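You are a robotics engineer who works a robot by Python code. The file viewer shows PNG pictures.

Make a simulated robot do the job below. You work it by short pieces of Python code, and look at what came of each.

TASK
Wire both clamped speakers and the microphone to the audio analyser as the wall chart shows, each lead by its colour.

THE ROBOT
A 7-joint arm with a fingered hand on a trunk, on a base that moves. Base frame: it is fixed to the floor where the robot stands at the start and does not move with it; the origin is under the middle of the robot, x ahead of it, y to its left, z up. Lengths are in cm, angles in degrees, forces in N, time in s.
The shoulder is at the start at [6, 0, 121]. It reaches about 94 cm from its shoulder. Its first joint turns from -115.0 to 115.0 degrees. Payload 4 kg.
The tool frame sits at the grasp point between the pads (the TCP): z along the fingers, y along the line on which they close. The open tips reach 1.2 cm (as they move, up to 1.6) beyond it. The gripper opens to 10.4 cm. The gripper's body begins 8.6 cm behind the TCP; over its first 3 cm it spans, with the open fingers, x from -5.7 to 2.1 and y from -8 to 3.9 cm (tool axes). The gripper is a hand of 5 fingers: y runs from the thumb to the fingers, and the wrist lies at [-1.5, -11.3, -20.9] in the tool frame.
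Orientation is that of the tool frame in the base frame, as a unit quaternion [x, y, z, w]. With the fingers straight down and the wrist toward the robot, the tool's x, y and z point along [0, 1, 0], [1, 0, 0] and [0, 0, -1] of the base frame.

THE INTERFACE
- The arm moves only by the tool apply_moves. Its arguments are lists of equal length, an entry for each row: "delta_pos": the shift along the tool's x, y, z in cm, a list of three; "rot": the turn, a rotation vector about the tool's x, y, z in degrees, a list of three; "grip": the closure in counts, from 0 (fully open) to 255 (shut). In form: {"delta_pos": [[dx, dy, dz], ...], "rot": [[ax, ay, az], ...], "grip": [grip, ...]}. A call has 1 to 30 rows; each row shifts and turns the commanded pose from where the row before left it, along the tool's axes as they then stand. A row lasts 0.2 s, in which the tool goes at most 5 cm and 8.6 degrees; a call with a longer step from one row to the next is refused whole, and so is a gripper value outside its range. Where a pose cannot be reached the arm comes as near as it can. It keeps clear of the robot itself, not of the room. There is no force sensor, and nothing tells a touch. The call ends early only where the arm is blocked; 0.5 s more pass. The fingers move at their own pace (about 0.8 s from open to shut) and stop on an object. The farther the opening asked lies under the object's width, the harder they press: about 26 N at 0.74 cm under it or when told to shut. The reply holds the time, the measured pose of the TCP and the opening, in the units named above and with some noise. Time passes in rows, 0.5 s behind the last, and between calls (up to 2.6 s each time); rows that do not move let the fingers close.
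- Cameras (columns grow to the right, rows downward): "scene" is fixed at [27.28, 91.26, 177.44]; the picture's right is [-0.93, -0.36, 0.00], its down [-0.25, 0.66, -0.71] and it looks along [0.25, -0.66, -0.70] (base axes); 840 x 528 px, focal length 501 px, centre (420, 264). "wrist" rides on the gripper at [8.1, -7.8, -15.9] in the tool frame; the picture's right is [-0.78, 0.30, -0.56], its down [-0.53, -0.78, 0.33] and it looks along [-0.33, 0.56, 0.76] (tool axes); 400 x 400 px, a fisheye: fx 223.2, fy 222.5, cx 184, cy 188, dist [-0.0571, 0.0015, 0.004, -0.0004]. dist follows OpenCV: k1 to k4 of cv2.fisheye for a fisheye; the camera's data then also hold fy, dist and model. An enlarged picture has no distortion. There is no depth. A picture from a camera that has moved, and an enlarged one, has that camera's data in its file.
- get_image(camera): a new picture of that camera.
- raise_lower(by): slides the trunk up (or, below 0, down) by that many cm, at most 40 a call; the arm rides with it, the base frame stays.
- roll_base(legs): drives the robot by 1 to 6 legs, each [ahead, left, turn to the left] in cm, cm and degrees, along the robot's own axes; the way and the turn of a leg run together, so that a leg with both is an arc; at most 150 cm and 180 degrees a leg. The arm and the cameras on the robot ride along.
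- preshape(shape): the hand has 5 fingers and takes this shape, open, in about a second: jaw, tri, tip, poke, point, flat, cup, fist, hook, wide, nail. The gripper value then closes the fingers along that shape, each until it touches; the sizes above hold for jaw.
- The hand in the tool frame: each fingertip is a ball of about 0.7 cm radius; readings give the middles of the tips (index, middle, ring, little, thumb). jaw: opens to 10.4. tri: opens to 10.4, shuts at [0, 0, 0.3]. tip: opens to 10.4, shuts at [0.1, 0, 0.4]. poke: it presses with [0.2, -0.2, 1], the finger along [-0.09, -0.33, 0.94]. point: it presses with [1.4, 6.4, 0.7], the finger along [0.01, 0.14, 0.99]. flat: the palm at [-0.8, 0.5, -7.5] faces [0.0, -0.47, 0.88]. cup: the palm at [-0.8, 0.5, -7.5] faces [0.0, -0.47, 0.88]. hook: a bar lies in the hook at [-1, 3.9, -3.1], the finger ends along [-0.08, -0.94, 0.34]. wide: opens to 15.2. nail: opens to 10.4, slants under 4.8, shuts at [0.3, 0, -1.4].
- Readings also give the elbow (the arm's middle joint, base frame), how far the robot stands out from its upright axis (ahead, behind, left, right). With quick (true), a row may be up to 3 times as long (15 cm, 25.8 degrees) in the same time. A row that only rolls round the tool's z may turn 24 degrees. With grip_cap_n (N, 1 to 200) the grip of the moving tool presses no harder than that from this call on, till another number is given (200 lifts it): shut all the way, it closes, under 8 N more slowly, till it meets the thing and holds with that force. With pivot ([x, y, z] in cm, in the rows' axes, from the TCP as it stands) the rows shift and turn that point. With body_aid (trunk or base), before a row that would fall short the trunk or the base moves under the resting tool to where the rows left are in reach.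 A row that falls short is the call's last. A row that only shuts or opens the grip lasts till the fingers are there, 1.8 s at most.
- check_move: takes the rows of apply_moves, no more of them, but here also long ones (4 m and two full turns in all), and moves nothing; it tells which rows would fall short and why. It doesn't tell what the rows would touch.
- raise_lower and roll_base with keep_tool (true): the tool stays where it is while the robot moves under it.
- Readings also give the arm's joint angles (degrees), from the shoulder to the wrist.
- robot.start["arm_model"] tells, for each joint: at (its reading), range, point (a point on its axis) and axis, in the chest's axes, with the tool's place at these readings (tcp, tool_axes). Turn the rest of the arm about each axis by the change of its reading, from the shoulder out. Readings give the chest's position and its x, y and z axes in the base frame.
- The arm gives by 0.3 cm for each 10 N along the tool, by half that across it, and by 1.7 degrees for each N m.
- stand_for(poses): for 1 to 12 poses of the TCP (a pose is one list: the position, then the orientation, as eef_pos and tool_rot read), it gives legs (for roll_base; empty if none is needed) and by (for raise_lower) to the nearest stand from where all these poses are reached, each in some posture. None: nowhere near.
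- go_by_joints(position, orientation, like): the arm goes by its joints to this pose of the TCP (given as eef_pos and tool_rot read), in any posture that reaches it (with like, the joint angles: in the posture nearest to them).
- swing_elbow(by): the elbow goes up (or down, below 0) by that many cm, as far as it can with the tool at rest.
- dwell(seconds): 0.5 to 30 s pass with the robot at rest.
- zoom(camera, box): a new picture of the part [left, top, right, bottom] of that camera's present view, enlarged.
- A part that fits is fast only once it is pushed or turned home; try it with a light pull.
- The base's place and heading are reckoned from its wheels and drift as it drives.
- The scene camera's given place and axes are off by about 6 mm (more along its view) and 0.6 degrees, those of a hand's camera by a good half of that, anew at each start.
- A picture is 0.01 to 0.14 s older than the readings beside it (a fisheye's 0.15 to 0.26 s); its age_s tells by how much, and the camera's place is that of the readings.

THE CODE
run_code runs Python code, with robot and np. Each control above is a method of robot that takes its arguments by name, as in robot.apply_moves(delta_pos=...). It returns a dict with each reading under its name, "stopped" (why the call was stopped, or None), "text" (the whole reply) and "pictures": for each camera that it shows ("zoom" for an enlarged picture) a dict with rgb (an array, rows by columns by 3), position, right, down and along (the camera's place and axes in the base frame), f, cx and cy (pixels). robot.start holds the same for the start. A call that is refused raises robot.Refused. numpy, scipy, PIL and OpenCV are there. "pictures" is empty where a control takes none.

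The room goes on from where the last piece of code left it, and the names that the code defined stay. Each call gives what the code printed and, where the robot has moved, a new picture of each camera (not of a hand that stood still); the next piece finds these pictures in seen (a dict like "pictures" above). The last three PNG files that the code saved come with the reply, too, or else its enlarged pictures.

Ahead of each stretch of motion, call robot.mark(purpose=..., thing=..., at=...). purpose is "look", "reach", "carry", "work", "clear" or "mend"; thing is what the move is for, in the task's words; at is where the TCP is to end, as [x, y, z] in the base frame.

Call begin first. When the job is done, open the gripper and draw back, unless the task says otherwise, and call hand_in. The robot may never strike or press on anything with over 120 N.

Request:
begin()

```text
The code runs in /workdir/runs/start0.
t: 0.0
eef_pos: [41.93, -20.6, 117.09]
tool_rot: [0.707, 0.708, 0.0, 0.001]
opening: 10.37
shape: jaw
fingertips: [[0.55, 5.8, 0.3], [-1.06, 5.88, 0.38], [-2.82, 5.9, -0.04], [-4.34, 5.68, -1.88], [0.09, -5.99, 0.19]]
joint angles: [51.6, 5.0, 10.3, 115.7, 39.8, 37.0, -69.2]
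elbow: [7.98, -2.35, 155.88]
trunk travel left (down, up): [-79.0, 20.0]
robot x, y, heading: [-0.28, -0.33, 0.1]
stands out: [49.7, 27.6, 27.6, 27.7]
chest position: [0.02, 0.05, 120.99]
chest axes: [[1.0, 0.0, -0.0007], [0.0, 1.0, -0.0001], [0.0007, 0.0001, 1.0]]
at 0 s; pictures: scene, wrist
```

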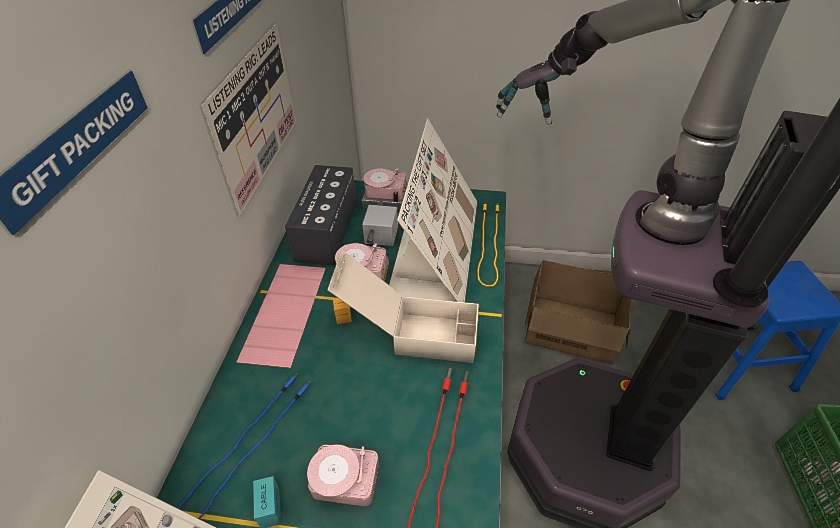

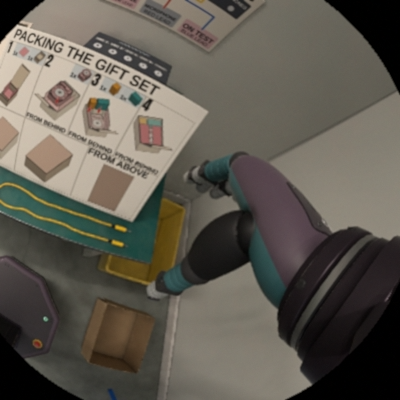

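```python
import json
print({k:(v if k not in('pictures','text') else None) for k,v in robot.start.items()})
for k,v in robot.start['pictures'].items(): print(k,{a:b for a,b in v.items() if a!='rgb'})
from PIL import Image
def zs(cam,box,name):
    r=robot.zoom(camera=cam,box=box)
    p=r['pictures']['zoom']
    Image.fromarray(p['rgb']).save(name)
    return p
z1=zs('scene',[180,10,320,230],'z1.png')
z2=zs('scene',[270,145,450,305],'z2.png')
z3=zs('scene',[260,350,500,528],'z3.png')
print(z1['rgb'].shape,z2['rgb'].shape,{a:b for a,b in z1.items() if a!='rgb'})
```

```text
{'stopped': None, 'text': None, 't': 0.0, 'eef_pos': [41.93, -20.6, 117.09], 'tool_rot': [0.707, 0.708, 0.0, 0.001], 'opening': 10.37, 'shape': 'jaw', 'fingertips': [[0.55, 5.8, 0.3], [-1.06, 5.88, 0.38], [-2.82, 5.9, -0.04], [-4.34, 5.68, -1.88], [0.09, -5.99, 0.19]], 'joint angles': [51.6, 5.0, 10.3, 115.7, 39.8, 37.0, -69.2], 'elbow': [7.98, -2.35, 155.88], 'trunk travel left (down, up)': [-79.0, 20.0], 'robot x, y, heading': [-0.28, -0.33, 0.1], 'stands out': [49.7, 27.6, 27.6, 27.7], 'chest position': [0.02, 0.05, 120.99], 'chest axes': [[1.0, 0.0, -0.0007], [0.0, 1.0, -0.0001], [0.0007, 0.0001, 1.0]], 'pictures': None, 'arm_model': {'at': [51.64, 5.0, 10.32, 115.73, 39.81, 36.98, -69.25], 'range': [[-112.0, 112.0], [-18.0, 155.0], [-147.0, 147.0], [2.0, 152.0], [-164.0, 164.0], [-115.0, 115.0], [-172.0, 172.0]], 'point': [[5.93, -0.01, -9.98], [5.92, -0.01, 0.02], [6.48, -0.73, 10.48], [7.79, -2.41, 34.88], [15.08, -8.71, 29.18], [30.59, -22.09, 17.06], [34.8, -22.09, 11.47]], 'axis': [[0.0007, 0.0001, -1.0], [0.7841, 0.6206, 0.0006], [0.0535, -0.0685, 0.9962], [0.6606, 0.7505, 0.0161], [0.6514, -0.5624, -0.5093], [0.7464, 0.3543, 0.5633], [0.6023, 0.0001, -0.7982]], 'slides': [False, False, False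, False, False, False, False], 'tcp': [41.95, -20.59, -3.86], 'tool_axes': [[-0.0001, 1.0, 0.0001], [1.0, 0.0001, 0.0007], [0.0007, 0.0001, -1.0]]}}
scene {'position': array([ 27.28,  91.26, 177.44]), 'right': array([-0.9338, -0.3578,  0.    ]), 'down': array([-0.252 ,  0.6575, -0.7101]), 'along': array([ 0.2541, -0.6631, -0.7041]), 'f': 501.3, 'cx': 420.0, 'cy': 264.0, 'age_s': 0.115}
wrist {'position': array([ 34.33, -12.47, 132.91]), 'right': array([ 0.2967, -0.776 ,  0.5565]), 'down': array([-0.7775, -0.5346, -0.331 ]), 'along': array([ 0.5545, -0.3344, -0.7621]), 'f': 223.2, 'cx': 184.0, 'cy': 188.0, 'fy': 222.5, 'dist': array([-0.0571,  0.0015,  0.004 , -0.0004]), 'model': 'fisheye', 'age_s': 0.193}
(528, 840, 3) (528, 840, 3) {'position': array([ 27.28,  91.26, 177.44]), 'right': array([-0.9338, -0.3578,  0.    ]), 'down': array([-0.252 ,  0.6575, -0.7101]), 'along': array([ 0.2541, -0.6631, -0.7041]), 'f': 1203.2, 'cx': 828.0, 'cy': 609.6, 'age_s': 0.115}
at 0 s; pictures: z1.png, z2.png, z3.png
```

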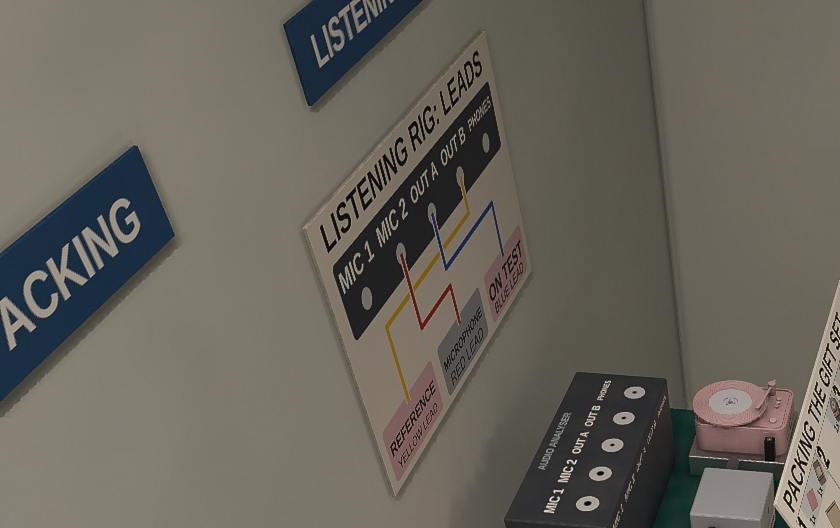

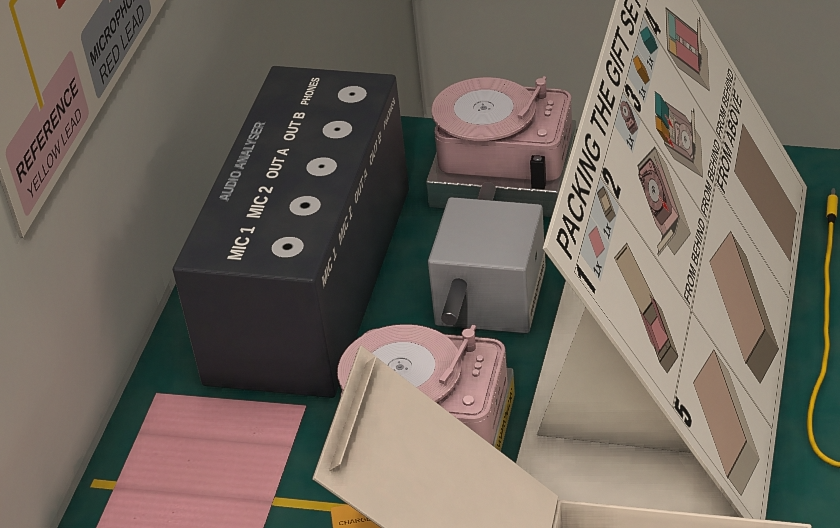

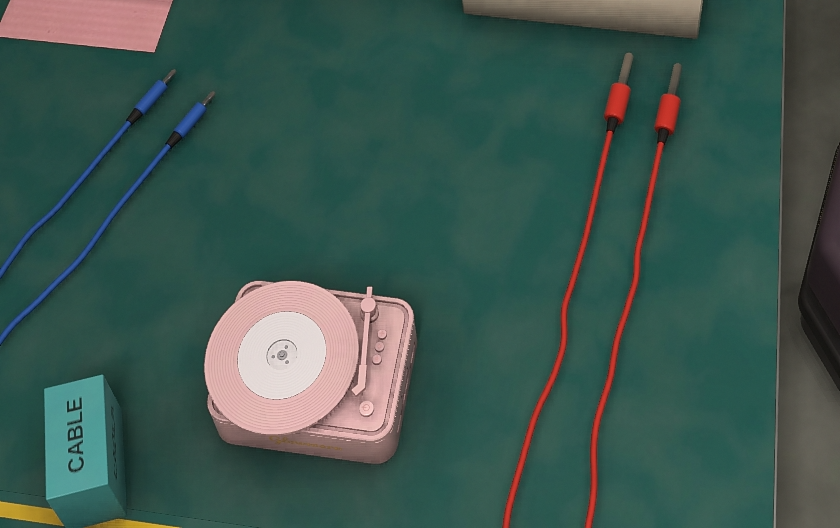

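```python
z1=zs('scene',[320,150,460,238],'z1.png')
z2=zs('scene',[310,200,450,288],'z2.png')
z3=zs('scene',[420,190,580,295],'z3.png')
```

```text
at 0 s; pictures: z1.png, z2.png, z3.png
```

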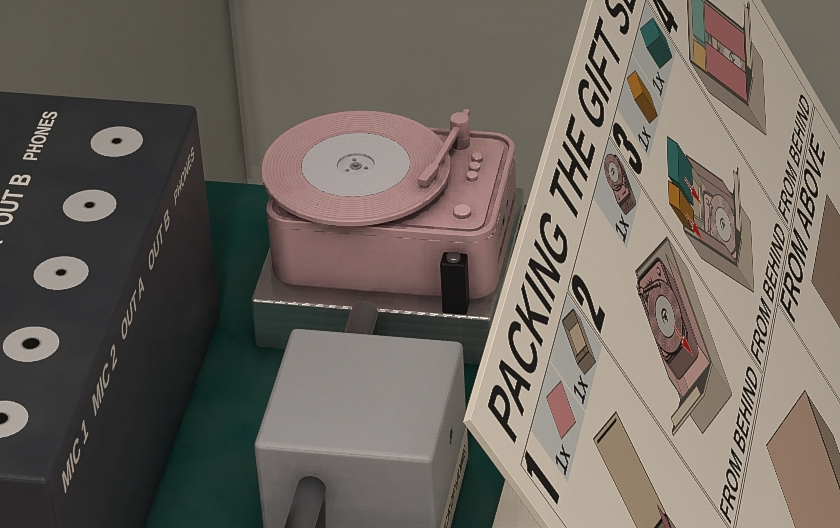

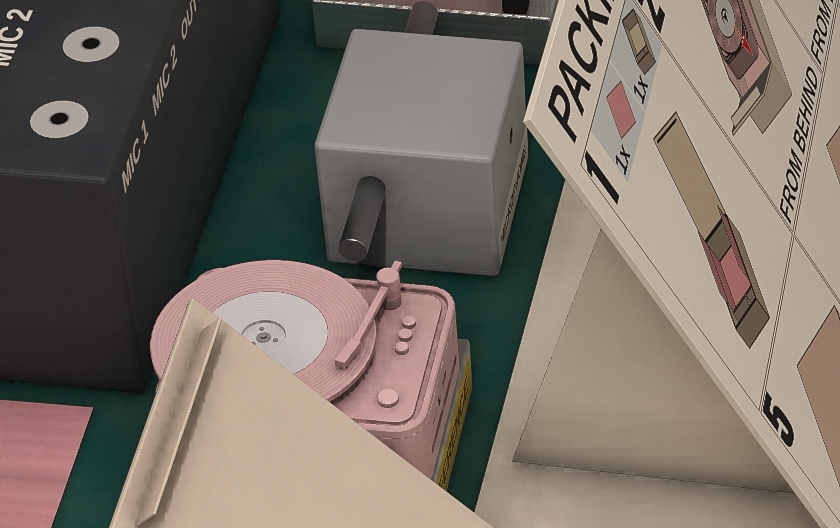

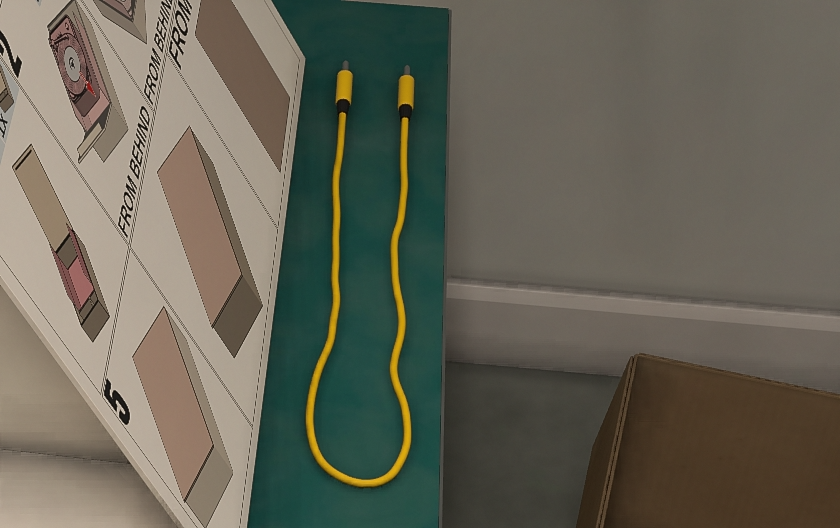

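```python
z1=zs('wrist',[70,0,270,110],'z1.png')
z2=zs('wrist',[0,160,170,280],'z2.png')
z3=zs('wrist',[0,0,260,260],'z3.png')
print({a:b for a,b in z2.items() if a!='rgb'})
```

```text
{'position': array([ 34.33, -12.47, 132.91]), 'right': array([ 0.2967, -0.776 ,  0.5565]), 'down': array([-0.7775, -0.5346, -0.331 ]), 'along': array([ 0.5545, -0.3344, -0.7621]), 'f': 322.3, 'cx': 420.2, 'cy': 123.1, 'age_s': 0.193}
at 0 s; pictures: z1.png, z2.png, z3.png
```

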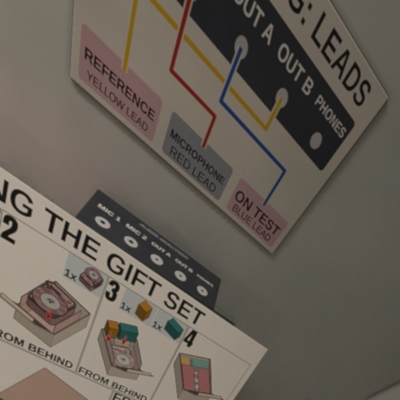

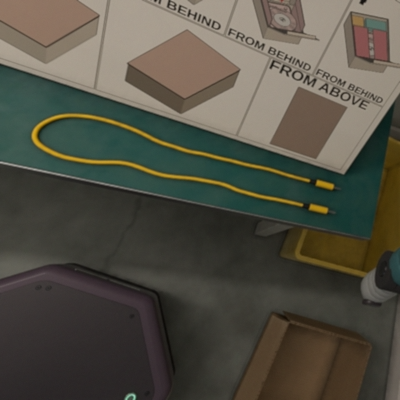

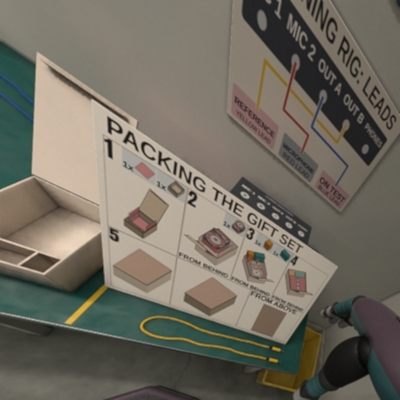

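```python
import cv2
from scipy.spatial.transform import Rotation as Rot
np.set_printoptions(precision=2,suppress=True,linewidth=160)
def ray(p,u,v):
    if p.get('model')=='fisheye':
        K=np.array([[p['f'],0,p['cx']],[0,p['fy'],p['cy']],[0,0,1]],float)
        xd=(u-p['cx'])/p['f']; yd=(v-p['cy'])/p['fy']; td=np.hypot(xd,yd); th=td; k=p['dist']
        for i in range(20):
            f=th*(1+k[0]*th**2+k[1]*th**4+k[2]*th**6+k[3]*th**8)-td
            df=1+3*k[0]*th**2+5*k[1]*th**4+7*k[2]*th**6+9*k[3]*th**8
            th-=f/df
        c=np.array([np.sin(th)*xd/max(td,1e-9),np.sin(th)*yd/max(td,1e-9),np.cos(th)])
    else:
        c=np.array([(u-p['cx'])/p['f'],(v-p['cy'])/p['f'],1.])
    d=c[0]*np.array(p['right'])+c[1]*np.array(p['down'])+c[2]*np.array(p['along'])
    return np.array(p['position'],float),d/np.linalg.norm(d)
def proj(p,X):
    X=np.asarray(X,float); d=X-np.array(p['position'])
    c=np.stack([d@np.array(p['right']),d@np.array(p['down']),d@np.array(p['along'])],-1)
    if p.get('model')=='fisheye':
        r=np.hypot(c[...,0],c[...,1]); th=np.arctan2(r,c[...,2]); k=p['dist']
        td=th*(1+k[0]*th**2+k[1]*th**4+k[2]*th**6+k[3]*th**8)
        return np.stack([p['cx']+p['f']*td*c[...,0]/r,p['cy']+p['fy']*td*c[...,1]/r],-1)
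    return np.stack([p['cx']+p['f']*c[...,0]/c[...,2],p['cy']+p['f']*c[...,1]/c[...,2]],-1)
def tri(*rs):
    A=np.zeros((3,3));b=np.zeros(3)
    for o,d in rs:
        M=np.eye(3)-np.outer(d,d);A+=M;b+=M@o
    X=np.linalg.solve(A,b)
    return X,[round(float(np.linalg.norm(np.cross(X-o,d))),2) for o,d in rs]
def onp(p,u,v,val,ax=2):
    o,d=ray(p,u,v); return o+d*(val-o[ax])/d[ax]
S0=robot.start['pictures']['scene'];W0=robot.start['pictures']['wrist']
wz1,wz2,wz3=z1,z2,z3
sA=zs('scene',[320,150,460,238],'a.png');sB=zs('scene',[310,200,450,288],'b.png');sC=zs('scene',[420,190,580,295],'c.png')
sD=zs('scene',[270,145,450,305],'d.png');sE=zs('scene',[260,350,500,528],'e.png')
print('yplug1',tri(ray(sC,344,85),ray(wz2,325,185)))
print('yplug2',tri(ray(sC,406,90),ray(wz2,318,209)))
print('card BR',tri(ray(sC,305,57),ray(wz2,340,175)))
print('table corner',tri(ray(sC,450,9),ray(wz2,371,239)))
print('card TR',tri(ray(S0,428,119),ray(W0,208,111)))
print('card TL',tri(ray(sD,546,247),ray(wz3,92,98)))
print('card BL',tri(ray(S0,464,303),ray(wz3,105,284)))
for n,a,b in [('mic1',(287,246),(103,222)),('mic2',(305,205),(131,241)),('A',(321,166),(157,259)),('B',(337,129),(181,275)),('ph',(352,94),(203,291))]:
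    print(n,tri(ray(sD,*a),ray(wz1,*b)))
import os
for f in 'abcde': os.remove(f+'.png')
sF=zs('scene',[310,220,510,380],'z1.png')
sG=zs('scene',[380,100,520,320],'z2.png')
```

```text
yplug1 (array([ 49.93, -22.22,  86.97]), [0.83, 0.83])
yplug2 (array([ 46.44, -22.8 ,  87.24]), [0.82, 0.82])
card BR (array([ 52.5 , -23.55,  87.13]), [1.04, 1.04])
table corner (array([ 46.15, -32.14,  86.58]), [0.78, 0.78])
card TR (array([ 67.96, -21.36, 111.38]), [0.67, 0.67])
card TL (array([ 59.18,  19.33, 111.56]), [0.6, 0.6])
card BL (array([44.62, 15.42, 87.79]), [0.65, 0.65])
mic1 (array([84.21, 10.99, 97.62]), [0.65, 0.65])
mic2 (array([85.31,  6.21, 97.66]), [0.64, 0.64])
A (array([86.55,  1.35, 97.6 ]), [0.66, 0.66])
B (array([87.74, -3.52, 97.62]), [0.62, 0.62])
ph (array([89.  , -8.53, 97.43]), [0.65, 0.65])
at 0 s; pictures: z1.png, z2.png
```

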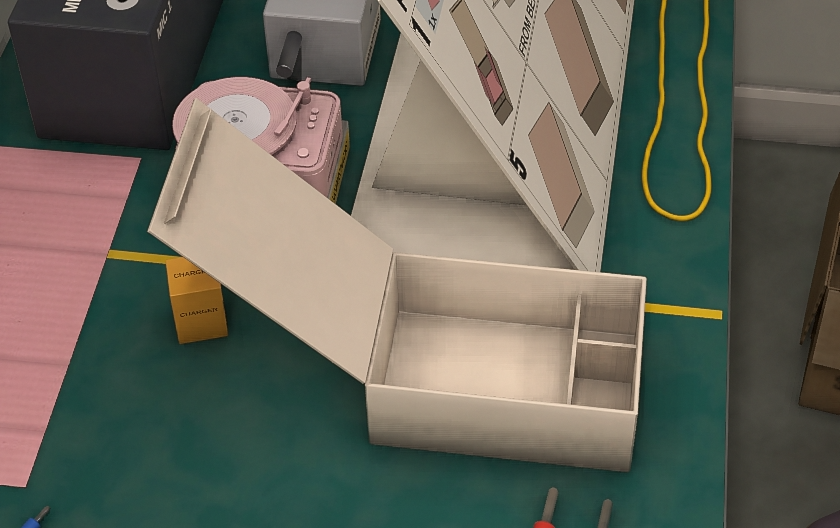

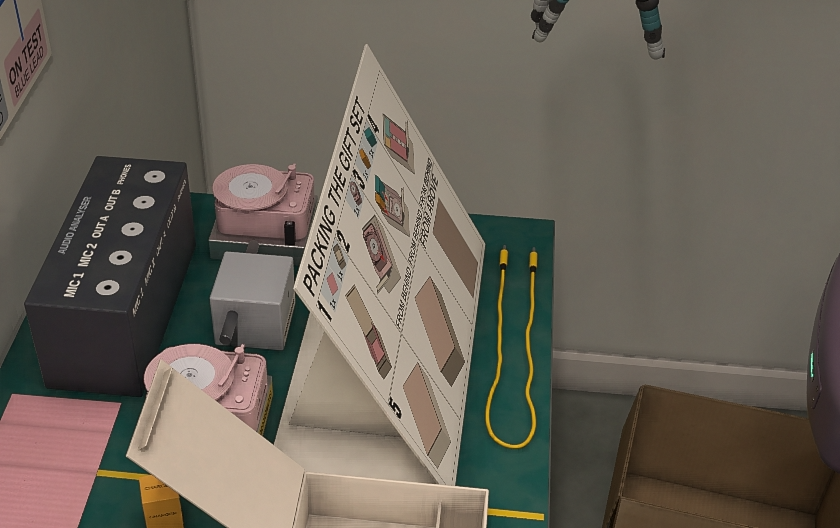

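```python
ZT=86.5
e1=onp(sC,450,9,ZT); e2=onp(sE,776,520,ZT); print(e1,e2,np.degrees(np.arctan2(-(e2-e1)[0],(e2-e1)[1])))
ANG=np.radians(13.8)
RT=Rot.from_euler('z',ANG).as_matrix()
def T(X): return np.asarray(X,float)@RT
def B(X): return np.asarray(X,float)@RT.T
def vert(p,bot,top,z=ZT):
    b=onp(p,*bot,z); o,d=ray(p,*top); t=((b-o)[:2]@d[:2])/(d[:2]@d[:2]); return T(b),T(o+t*d)
print('edge',T(e1),T(e2))
print('mic near front',vert(sB,(498,275),(491,160)))
print('mic near back',vert(sB,(328,260),(316,147)))
print('analyser front',vert(sD,(334,395),(320,280)),vert(sD,(203,385),(174,269)))
print('clamp far',vert(sA,(256,346),(253,299)),vert(sA,(488,360),(490,317)))
print('card base rear near',T(onp(sF,352,216,ZT)),T(onp(sB,566,180,ZT)),T(onp(sB,514,461,ZT+.3)))
print('card',T([59.18,19.33,111.56]),T([67.96,-21.36,111.38]),T([44.62,15.42,87.79]),T([52.5,-23.55,87.13]))
print('box',vert(sF,(370,443),(366,384)),vert(sF,(631,470),(639,413)))
for n,uv in [('red1',(618,103)),('red2',(668,113)),('red1tip',(629,54)),('blue1',(150,97)),('blue2',(190,119)),('blue1tip',(174,70))]: print(n,T(onp(sE,*uv,ZT+.6)))
print('yellow',T(onp(sC,344,85,ZT+.6)),T(onp(sC,406,90,ZT+.6)),T(onp(sC,360,485,ZT+.2)))
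print('socks',T([84.21,10.99,97.62]),T([89.,-8.53,97.43]))
# top view
def topview(p,z,u0,u1,v0,v1,s=8):
    us=np.arange(u1,u0,-1/s); vs=np.arange(v1,v0,-1/s)
    U,V=np.meshgrid(us,vs,indexing='ij')
    X=B(np.stack([U,V,np.full_like(U,z)],-1)); q=proj(p,X).astype(np.float32)
    return cv2.remap(p['rgb'],q[...,0],q[...,1],cv2.INTER_CUBIC)
Image.fromarray(topview(S0,ZT,30,105,-50,95,7)).save('z1.png')
z2=zs('scene',[345,165,435,225],'z2.png')
z3=zs('scene',[345,215,435,285],'z3.png')
```

```text
[ 46.96 -32.52  86.5 ] [25.06 59.3  86.5 ] 13.41882398206104
edge [ 37.85 -42.78  86.5 ] [38.48 51.61 86.5 ]
mic near front (array([ 67.73, -14.83,  86.5 ]), array([ 67.77, -14.82,  93.22]))
mic near back (array([ 75.45, -14.86,  86.5 ]), array([ 75.45, -14.85,  93.11]))
analyser front (array([81.64, -5.87, 86.5 ]), array([81.27, -6.01, 98.25])) (array([92.11, -5.67, 86.5 ]), array([92.13, -5.66, 98.43]))
clamp far (array([ 79.13, -29.87,  86.5 ]), array([ 79.05, -29.89,  89.33])) (array([ 67.82, -30.2 ,  86.5 ]), array([ 67.66, -30.23,  89.1 ]))
card base rear near [66.26 -0.47 86.5 ] [ 65.67 -21.59  86.5 ] [65.14 -3.3  86.8 ]
card [ 62.08   4.66 111.56] [ 60.9  -36.95 111.38] [47.01  4.33 87.79] [ 45.37 -35.39  87.13]
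box (array([61.66, 19.53, 86.5 ]), array([61.68, 19.54, 92.91])) (array([44.44, 19.5 , 86.5 ]), array([44.42, 19.5 , 92.74]))
red1 [49.76 26.06 87.1 ]
red2 [46.27 26.42 87.1 ]
red1tip [49.33 21.98 87.1 ]
blue1 [82.14 29.65 87.1 ]
blue2 [78.88 30.99 87.1 ]
blue1tip [81.14 27.32 87.1 ]
yellow [ 43.94 -33.88  87.1 ] [ 40.39 -33.87  87.1 ] [42.09 -2.99 86.7 ]
socks [84.4  -9.41 97.62] [ 84.4  -29.51  97.43]
at 0 s; pictures: z1.png, z2.png, z3.png
```

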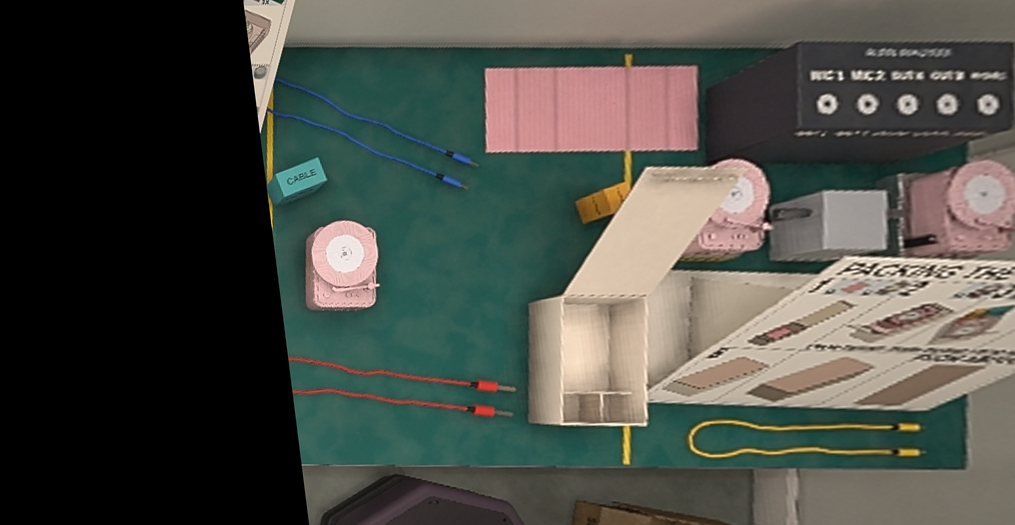

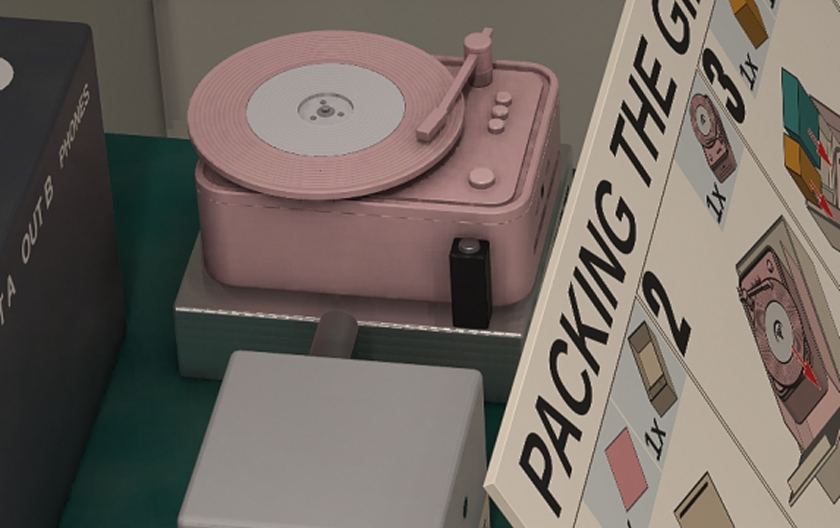

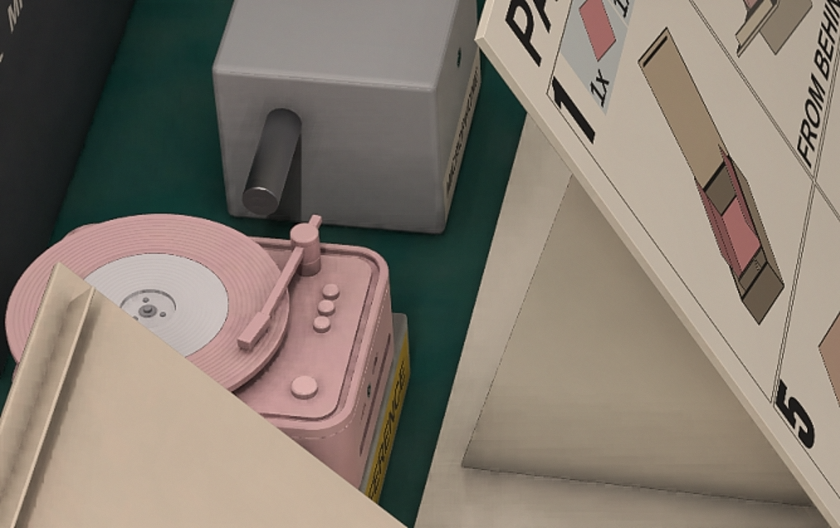

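```python
AM=robot.start['arm_model']
cur=dict(robot.start)
def pose(r=None):
    r=r or cur
    return np.array(r['eef_pos'],float),Rot.from_quat(r['tool_rot'])
def fk(q,r=None,chest=None):
    r=r or cur
    R=np.eye(3);t=np.zeros(3);pts=[]
    for i in range(7):
        a=np.array(AM['axis'][i]);a=a/np.linalg.norm(a);p=np.array(AM['point'][i])
        pts.append(R@p+t)
        Ri=Rot.from_rotvec(a*np.radians(q[i]-AM['at'][i])).as_matrix()
        t=R@(p-Ri@p)+t;R=R@Ri
    P=R@np.array(AM['tcp'])+t; Rt=R@np.array(AM['tool_axes']).T
    if chest is None: c=np.array(r['chest position']);C=np.array(r['chest axes']).T
    else: c,C=chest
    return C@P+c,C@Rt,np.array(pts)@C.T+c
print(fk(cur['joint angles']))
z1=zs('scene',[680,240,840,420],'z1.png')
z2=zs('scene',[40,400,300,528],'z2.png')
z3=zs('scene',[490,240,720,528],'z3.png')
for uv in [(721,397),(797,389)]: print('stool foot',onp(S0,*uv,0))
for uv in [(541,261),(631,275),(526,331),(624,352)]: print('carton',onp(S0,*uv,20),T(onp(S0,*uv,20)))
print('strut',T(onp(z3 if False else sB,514,461,ZT+.3)))
def onT(p,u,v,val,ax):
    o,d=ray(p,u,v);o=T(o);d=T(d);return o+d*(val-o[ax])/d[ax]
print(onT(sB,600,232,-3.3,1))
print('lid',onT(sF,148,231,19.5,1),onT(sF,365,383,19.5,1), T(onp(sF,397,254,92.8)),T(onp(sF,645,277,92.8)))
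```

```text
(array([ 41.99, -20.53, 117.12]), array([[-0.,  1.,  0.],
       [ 1.,  0.,  0.],
       [ 0.,  0., -1.]]), array([[  5.94,   0.04, 111.01],
       [  5.94,   0.04, 121.01],
       [  6.51,  -0.68, 131.47],
       [  7.84,  -2.36, 155.86],
       [ 15.13,  -8.66, 150.17],
       [ 30.64, -22.04, 138.05],
       [ 34.84, -22.03, 132.45]]))
stool foot [-46.97 -48.6    0.  ]
stool foot [-75.62 -63.44   0.  ]
carton [ 34.08 -78.23  20.  ] [ 14.43 -84.1   20.  ]
carton [ -4.33 -83.59  20.  ] [-24.14 -80.15  20.  ]
carton [ 31.81 -36.99  20.  ] [ 22.06 -43.51  20.  ]
carton [ -5.04 -40.44  20.  ] [-14.54 -38.07  20.  ]
strut [65.14 -3.3  86.8 ]
[ 61.33  -3.3  100.03]
lid [ 74.16  19.5  105.55] [61.75 19.5  92.96] [61.38  8.35 92.8 ] [44.53  8.3  92.8 ]
at 0 s; pictures: z1.png, z2.png, z3.png
```

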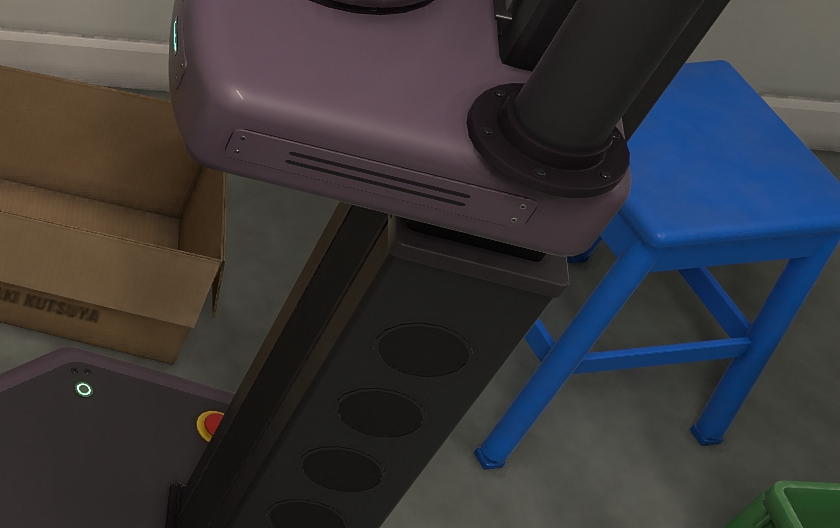

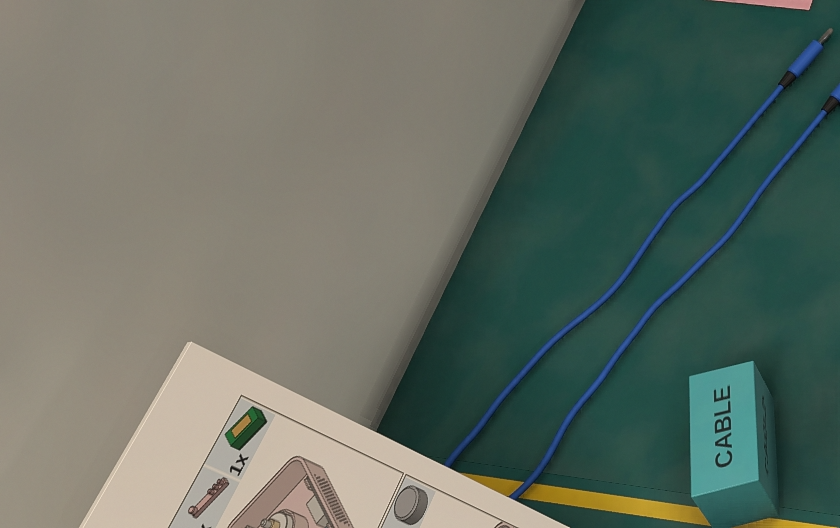

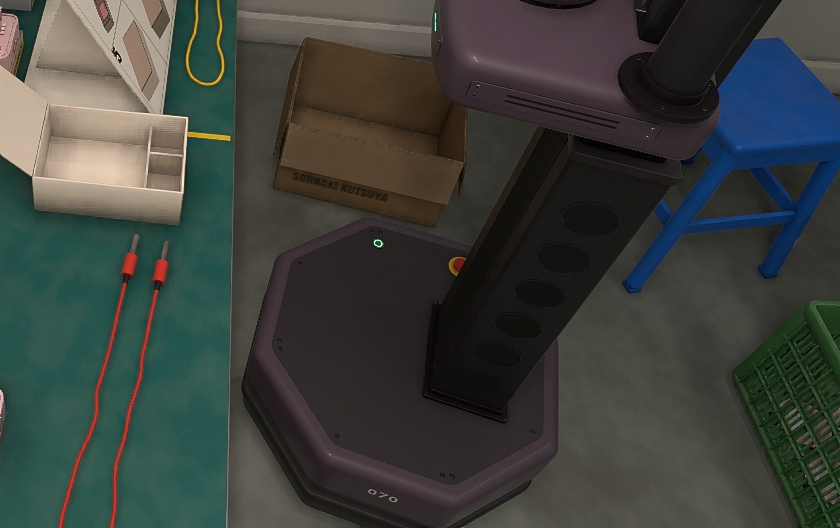

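```python
from scipy.interpolate import PchipInterpolator, CubicSpline
from scipy.spatial.transform import RotationSpline, Slerp
RTr=Rot.from_matrix(RT)
def RB(R): return RTr*R
def RTab(R): return RTr.inv()*R
def axes(x=None,y=None,z=None):
    n=lambda a:np.array(a,float)/np.linalg.norm(a)
    if y is None: x=n(x);z=n(z);x=n(x-(x@z)*z);y=np.cross(z,x)
    elif x is None: y=n(y);z=n(z);y=n(y-(y@z)*z);x=np.cross(y,z)
    else: x=n(x);y=n(y);y=n(y-(y@x)*x);z=np.cross(x,y)
    return Rot.from_matrix(np.stack([x,y,z],1))
def rv(ax,deg): return Rot.from_rotvec(np.array(ax,float)/np.linalg.norm(ax)*np.radians(deg))
U_,V_,Z_=np.eye(3)
R0=axes(x=V_,z=-Z_)   # bench axes: fingers down, wrist toward the robot
def tpose(r=None):
    p,R=pose(r); return T(p),RTab(R)
def path(wps,step=3.5,ang=6.5,start=None,ease=True):
    """wps: [(pos,Rot)] in bench axes -> list of poses, one a row"""
    p0,Q0=start or tpose()
    P=[np.array(p0,float)]+[np.array(w[0],float) for w in wps]; Q=[Q0]+[w[1] for w in wps]
    L=[max(np.linalg.norm(P[i+1]-P[i])/step,np.degrees((Q[i].inv()*Q[i+1]).magnitude())/ang,1e-3) for i in range(len(P)-1)]
    s=np.r_[0,np.cumsum(L)]
    if len(P)==2:
        fp=lambda t:P[0]+np.outer(t/s[-1],P[1]-P[0]); fq=Slerp(s,Rot.concatenate(Q))
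    else:
        fp=PchipInterpolator(s,np.array(P),axis=0)
        qs=np.array([q.as_quat() for q in Q])
        for i in range(1,len(qs)):
            if qs[i]@qs[i-1]<0: qs[i]*=-1
        fqq=PchipInterpolator(s,qs,axis=0); fq=lambda t:Rot.from_quat(fqq(t))
    t=np.linspace(0,s[-1],600); pp=fp(t); qq=fq(t)
    d=np.maximum(np.linalg.norm(np.diff(pp,axis=0),axis=1)/step,np.degrees((qq[:-1].inv()*qq[1:]).magnitude())/ang)+1e-9
    c=np.r_[0,np.cumsum(d)]; tot=c[-1]
    n=int(np.ceil(tot))
    if ease and n>=2:
        w=np.array([.45]+[1]*max(n-1,0)+[.45]) if n<5 else np.array([.35,.75]+[1]*(n-2)+[.7,.3])
    else: w=np.ones(max(n,1))
    tt=np.interp(np.cumsum(w)/w.sum()*tot,c,t)
    return list(zip(fp(tt),fq(tt)))
def rows(poses,start=None):
    p,Q=start or tpose(); dp=[];dr=[]
    for p2,Q2 in poses:
        dp.append([round(float(a),4) for a in Q.inv().apply(p2-p)]); dr.append([round(float(a),4) for a in np.degrees((Q.inv()*Q2).as_rotvec())]); p,Q=p2,Q2
    return dp,dr
G=0
def upd(r):
    global cur
    cur={**cur,**r}; return r
def status():
    p,Q=tpose(); M=Q.as_matrix()
    print('t',cur['t'],'stop',cur.get('stopped'),'TCP(bench)',p,'x',M[:,0],'z',M[:,2],'open',cur['opening'],'\n q',cur['joint angles'],'elbow',T(cur['elbow']),'chest',T(cur['chest position']),'base',cur['robot x, y, heading'])
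def chk(wps,**k):
    ps=path(wps,**k); 
    if len(ps)>30: ps=[ps[int(round(i))] for i in np.linspace(0,len(ps)-1,30)]
    dp,dr=rows(ps); r=robot.check_move(delta_pos=dp,rot=dr,grip=[G]*len(dp)); print(len(dp),r['text']); return r
def run(ps,grip=None,start=None,quiet=False,**kw):
    global G
    dp,dr=rows(ps,start); n=len(dp)
    if grip is None: g=[G]*n
    elif np.isscalar(grip): g=[int(grip)]*n
    else: g=[int(a) for a in grip]
    for i in range(0,n,30):
        r=upd(robot.apply_moves(delta_pos=dp[i:i+30],rot=dr[i:i+30],grip=g[i:i+30],**kw)); G=g[min(i+29,n-1)]
        if r['stopped']: print('STOPPED',r['text']); break
    if not quiet:
        status(); p,Q=tpose(); print(' err',p-ps[-1][0],round(np.degrees((Q.inv()*ps[-1][1]).magnitude()),2))
    return r
def go(wps,grip=None,step=3.5,ang=6.5,ease=True,**kw): return run(path(wps,step,ang,ease=ease),grip,**kw)
def mark(purpose,thing,at): robot.mark(purpose=purpose,thing=thing,at=[round(float(a),1) for a in B(at)])
CAMP=np.array([8.1,-7.8,-15.9]);CAMA=np.array([-.33,.56,.76])
status()
Rl=rv(U_,38)*rv(Z_,50)*R0
print(Rl.apply(CAMA),Rl.apply(CAMP),Rl.apply([-1.5,-11.3,-20.9]),Rl.apply([-.78,.3,-.56]))
pl=np.array([52,8,128])
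chk([(pl,Rl)])
```

```text
t 0.0 stop None TCP(bench) [ 35.81 -30.01 117.09] x [ 0.24  0.97 -0.  ] z [ 0. -0. -1.] open 10.37 
 q [51.6, 5.0, 10.3, 115.7, 39.8, 37.0, -69.2] elbow [  7.19  -4.19 155.88] chest [  0.03   0.04 120.99] base [-0.28, -0.33, 0.1]
[ 0.61  0.64 -0.47] [-11.22 -10.39  12.06] [ -6.11 -20.45  10.55] [ 0.79 -0.56  0.27]
15 every row is in reach
fingertips at the last pose, as now bent (base frame): [[51.0, 24.8, 130.8], [52.5, 24.4, 130.1], [54.0, 23.7, 129.7], [55.5, 21.9, 130.5], [45.9, 15.9, 125.1]]
at 0 s; pictures: scene, wrist
```

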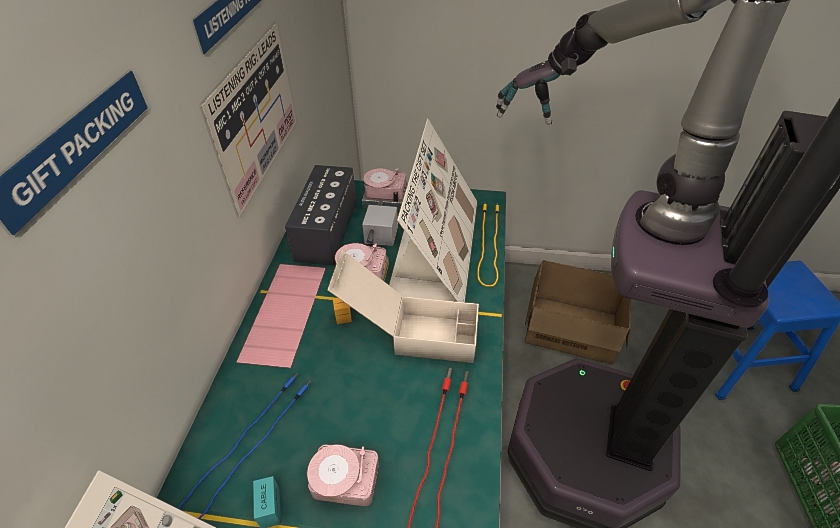

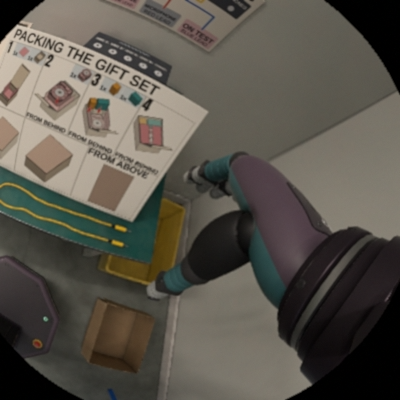

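```python
Rl=rv(U_,33)*rv(Z_,38)*R0
pl=np.array([56,12,130])
mark('look','a free place on the bench for the card that hides the sockets',pl)
r=go([(pl,Rl)])
W1=r['pictures'].get('wrist')
W1=robot.get_image(camera='wrist')['pictures']['wrist']
z1=zs('wrist',[0,20,220,240],'z1.png')
z2=zs('wrist',[0,100,160,260],'z2.png')
```

```text
t 4.7 stop None TCP(bench) [ 56.18  11.74 129.98] x [-0.62  0.66  0.43] z [ 0.    0.54 -0.84] open 10.36 
 q [22.5, 18.5, 36.8, 93.6, 57.0, 50.9, -62.6] elbow [ 14.95  -8.16 154.23] chest [  0.22  -0.   121.  ] base [-0.28, -0.33, 0.1]
 err [ 0.18 -0.26 -0.02] 0.07
at 5 s; pictures: scene, wrist, z1.png, z2.png
```

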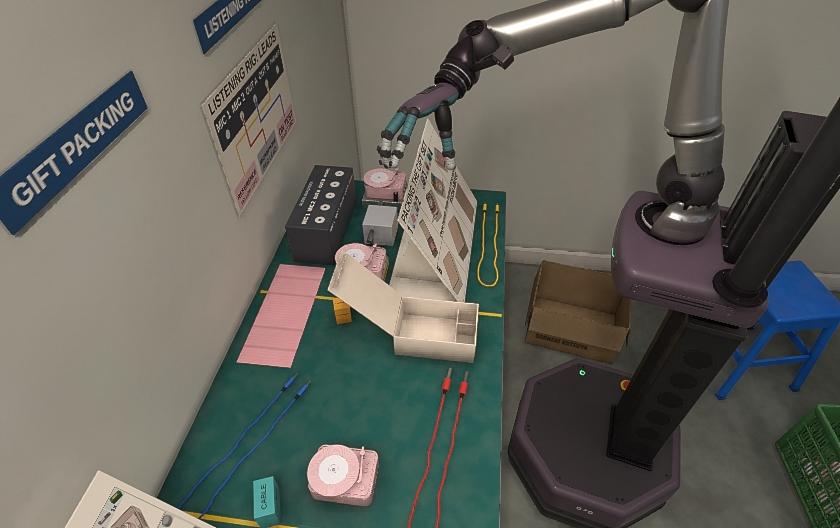

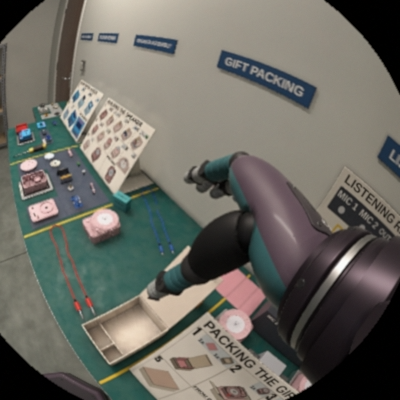

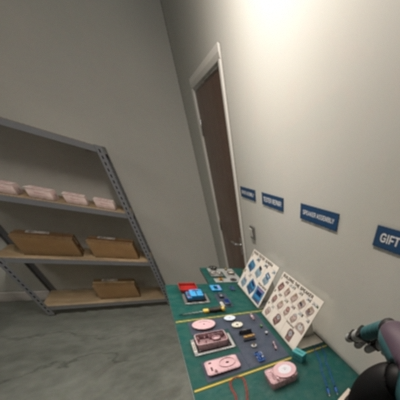

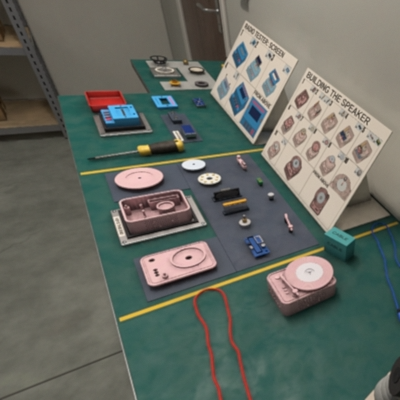

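```python
TILT=32.5
dcard=np.array([-np.sin(np.radians(TILT)),0,-np.cos(np.radians(TILT))])
Rc=rv(Z_,-1.6)*axes(x=V_,z=dcard)
top=np.array([61.5,-16.1,111.5])
pre=top-7*dcard
mark('reach','packing card that stands before the sockets',pre)
r=go([(np.array([63.5,-8,124.]),rv(Z_,10)*rv(V_,-8)*Rc),(pre,Rc)])
W2=robot.get_image(camera='wrist')['pictures']['wrist']
z1=zs('wrist',[20,20,260,260],'z1.png')
z2=zs('scene',[330,80,530,260],'z2.png')
```

```text
t 8.3 stop None TCP(bench) [ 65.21 -15.99 117.39] x [ 0.03  1.   -0.  ] z [-0.54  0.01 -0.84] open 10.36 
 q [3.2, 52.3, 5.9, 39.5, -3.7, 83.8, -11.7] elbow [ 32.55  -9.68 142.47] chest [  0.22  -0.03 120.99] base [-0.28, -0.33, 0.1]
 err [-0.05  0.11 -0.01] 0.12
at 8 s; pictures: scene, wrist, z1.png, z2.png
```

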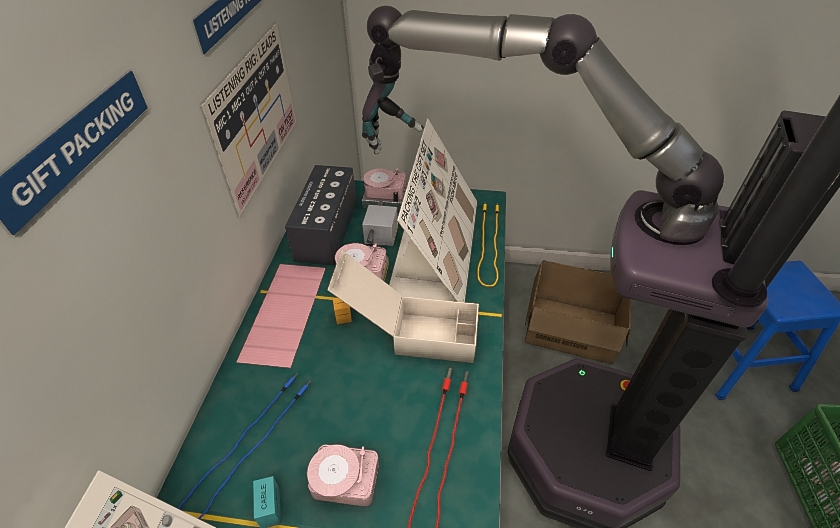

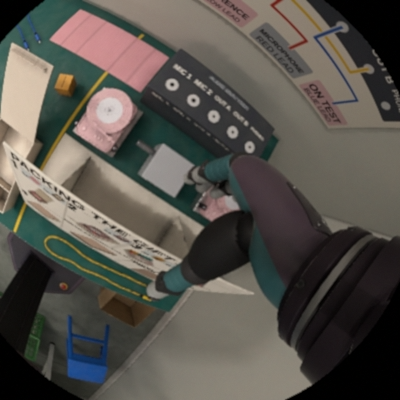

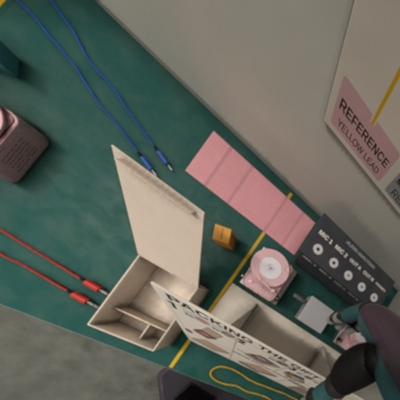

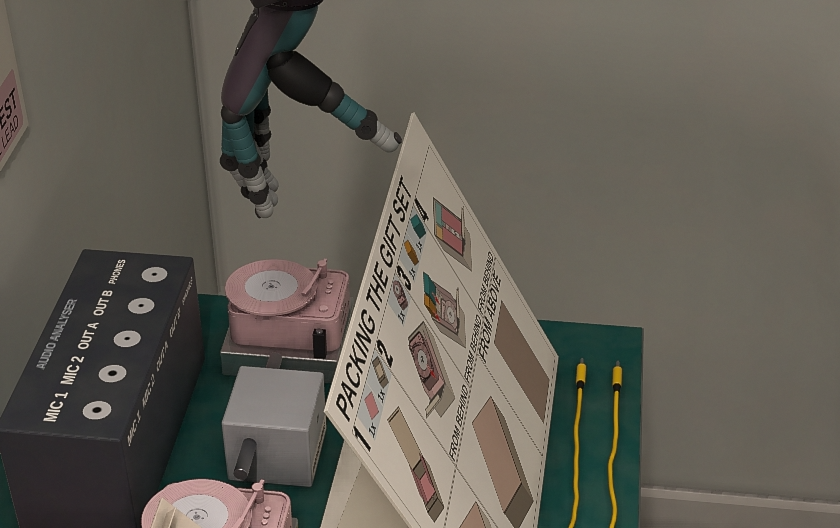

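```python
w2a=zs('wrist',[40,90,200,250],'z1.png')
w2b=zs('wrist',[150,60,280,180],'z2.png')
w2c=zs('wrist',[50,300,130,390],'z3.png')
print('TL',T(tri(ray(sD,546,247),ray(wz3,92,98),ray(W2,3,142))[0]))
print('TR',T(tri(ray(S0,428,119),ray(W0,208,111),ray(W2,254,294))[0]))
print('TL wrist only',[ (T(a),b) for a,b in [tri(ray(wz3,92,98),ray(W2,3,142))]])
print('TR wrist only',[ (T(a),b) for a,b in [tri(ray(W0,208,111),ray(W2,254,294))]])
```

```text
TL [ 61.96   4.68 111.65]
TR [ 60.47 -36.47 111.62]
TL wrist only [(array([ 61.69,   4.95, 111.19]), [0.03, 0.03])]
TR wrist only [(array([ 60.08, -36.41, 111.29]), [0.06, 0.06])]
at 8 s; pictures: z1.png, z2.png, z3.png
```

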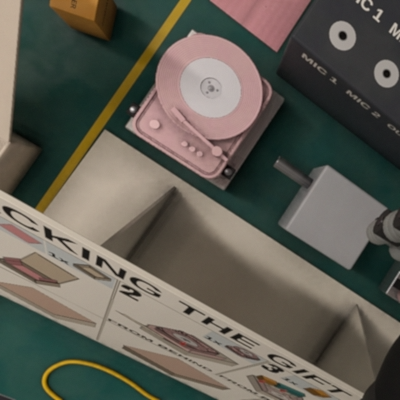

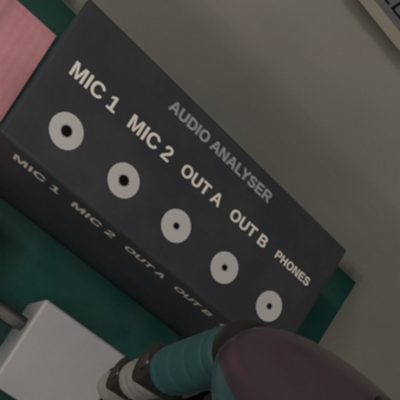

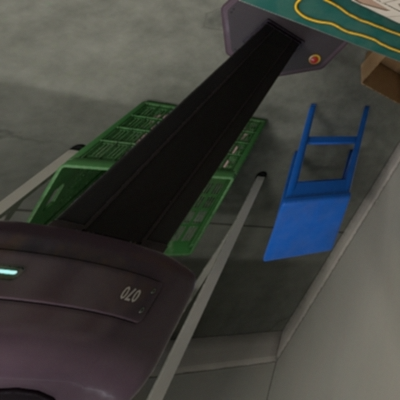

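```python
sS=zs('scene',[680,240,840,420],'z1.png')
sS2=zs('scene',[720,245,840,345],'z2.png')
for n,uv in [('f1',(313,106)),('f2',(366,108)),('ladder',(262,175)),('ladder2',(78,148)),('crate',(266,121)),('crate2',(148,101)),('wallcorner',(275,362)),('wall',(398,160))]: print(n,onp(w2c,*uv,0))
for uv in [(490,458),(708,435),(580,256)]: print('scene foot',onp(sS,*uv,0))
for z in (42,45,48,52):
    print(z,[onp(w2c,*uv,z)[:2] for uv in [(282,199),(348,196),(263,262),(332,250)]],[onp(sS,*uv,z)[:2] for uv in [(650,243),(726,61)]])
print('wall from scene',onp(S0,506,262,0),onp(S0,600,275,0))
print('card base rear',T(onp(w2a,107,129,ZT)),T(onp(w2a,399,318,ZT)),'struts',T(onp(w2a,175,187,ZT)),T(onp(w2a,357,304,ZT)))
```

```text
f1 [-47.79 -45.56   0.  ]
f2 [-33.81 -73.01   0.  ]
ladder [-93.92 -53.15   0.  ]
ladder2 [-111.15   23.21    0.  ]
crate [-66.48 -31.46   0.  ]
crate2 [-80.94  18.12   0.  ]
wallcorner [-199.99 -155.87    0.  ]
wall [ -52.89 -120.74    0.  ]
scene foot [-46.85 -48.98   0.  ]
scene foot [-74.9  -63.51   0.  ]
scene foot [-61.  -91.3   0. ]
42 [array([-49.81, -48.34]), array([-39.14, -72.7 ]), array([-75.82, -62.64]), array([-63.49, -86.59])] [array([-47.91, -53.13]), array([-60.66, -90.6 ])]
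45 [array([-46.04, -46.52]), array([-35.71, -70.08]), array([-71.21, -60.35]), array([-59.28, -83.53])] [array([-46.24, -49.93]), array([-58.71, -86.57])]
48 [array([-42.27, -44.69]), array([-32.29, -67.47]), array([-66.6 , -58.07]), array([-55.07, -80.47])] [array([-44.57, -46.73]), array([-56.76, -82.54])]
52 [array([-37.25, -42.26]), array([-27.72, -63.99]), array([-60.46, -55.02]), array([-49.45, -76.39])] [array([-42.35, -42.47]), array([-54.16, -77.17])]
wall from scene [ 51.29 -92.72   0.  ] [   5.9  -100.35    0.  ]
card base rear [65.98  4.32 86.5 ] [ 64.8 -33.9  86.5] struts [64.52 -3.6  86.5 ] [ 63.62 -27.93  86.5 ]
at 8 s; pictures: z1.png, z2.png
```

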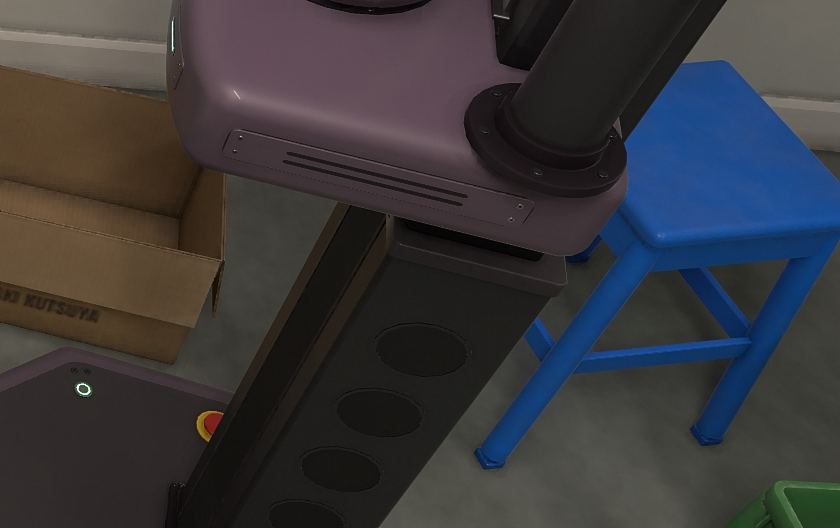

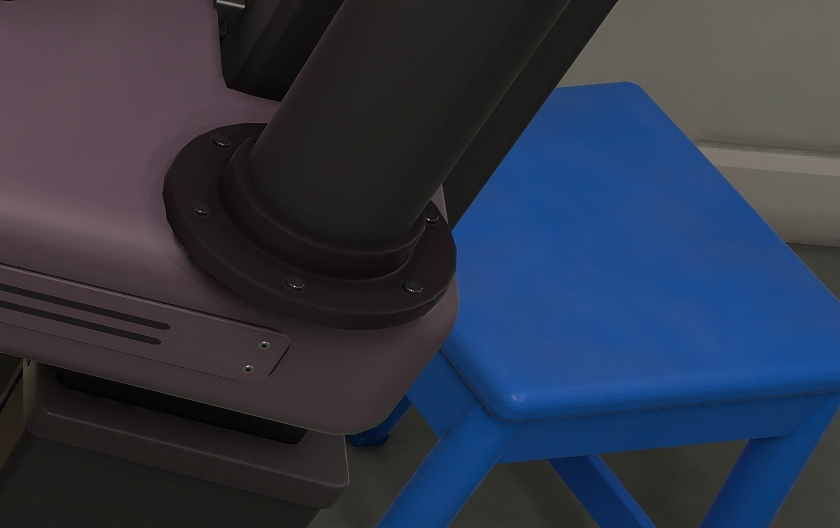

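```python
TILT=32
Rz=rv(Z_,-2.0)
dcard=Rz.apply([-np.sin(np.radians(TILT)),0,-np.cos(np.radians(TILT))])
Rc=axes(x=Rz.apply(V_),z=dcard)
top=np.array([61.0,-15.8,111.4])
gp=top+3.0*dcard
mark('reach','packing card that stands before the sockets',gp)
ps=path([(top-2*dcard,Rc),(gp,Rc)],step=2.0)
n=len(ps)
run(ps+[ps[-1]],grip=list(np.linspace(60,175,n))+[255])
print(cur['fingertips'])
z1=zs('wrist',[130,180,270,320],'z1.png')
z2=zs('scene',[360,110,500,220],'z2.png')
```

```text
t 12.6 stop None TCP(bench) [ 59.43 -15.69 108.81] x [0.03 1.   0.  ] z [-0.53  0.02 -0.85] open 0.0 
 q [5.7, 44.7, 5.9, 67.5, -3.1, 63.1, -12.2] elbow [ 29.3   -9.73 145.35] chest [  0.22  -0.04 120.99] base [-0.28, -0.33, 0.1]
 err [ 0.02  0.05 -0.05] 0.3
[[0.68, 0.5, 0.35], [-0.95, 0.52, 0.41], [-2.64, 0.52, 0.03], [-4.26, 0.45, -1.14], [0.14, -0.69, 0.26]]
at 13 s; pictures: scene, wrist, z1.png, z2.png
```

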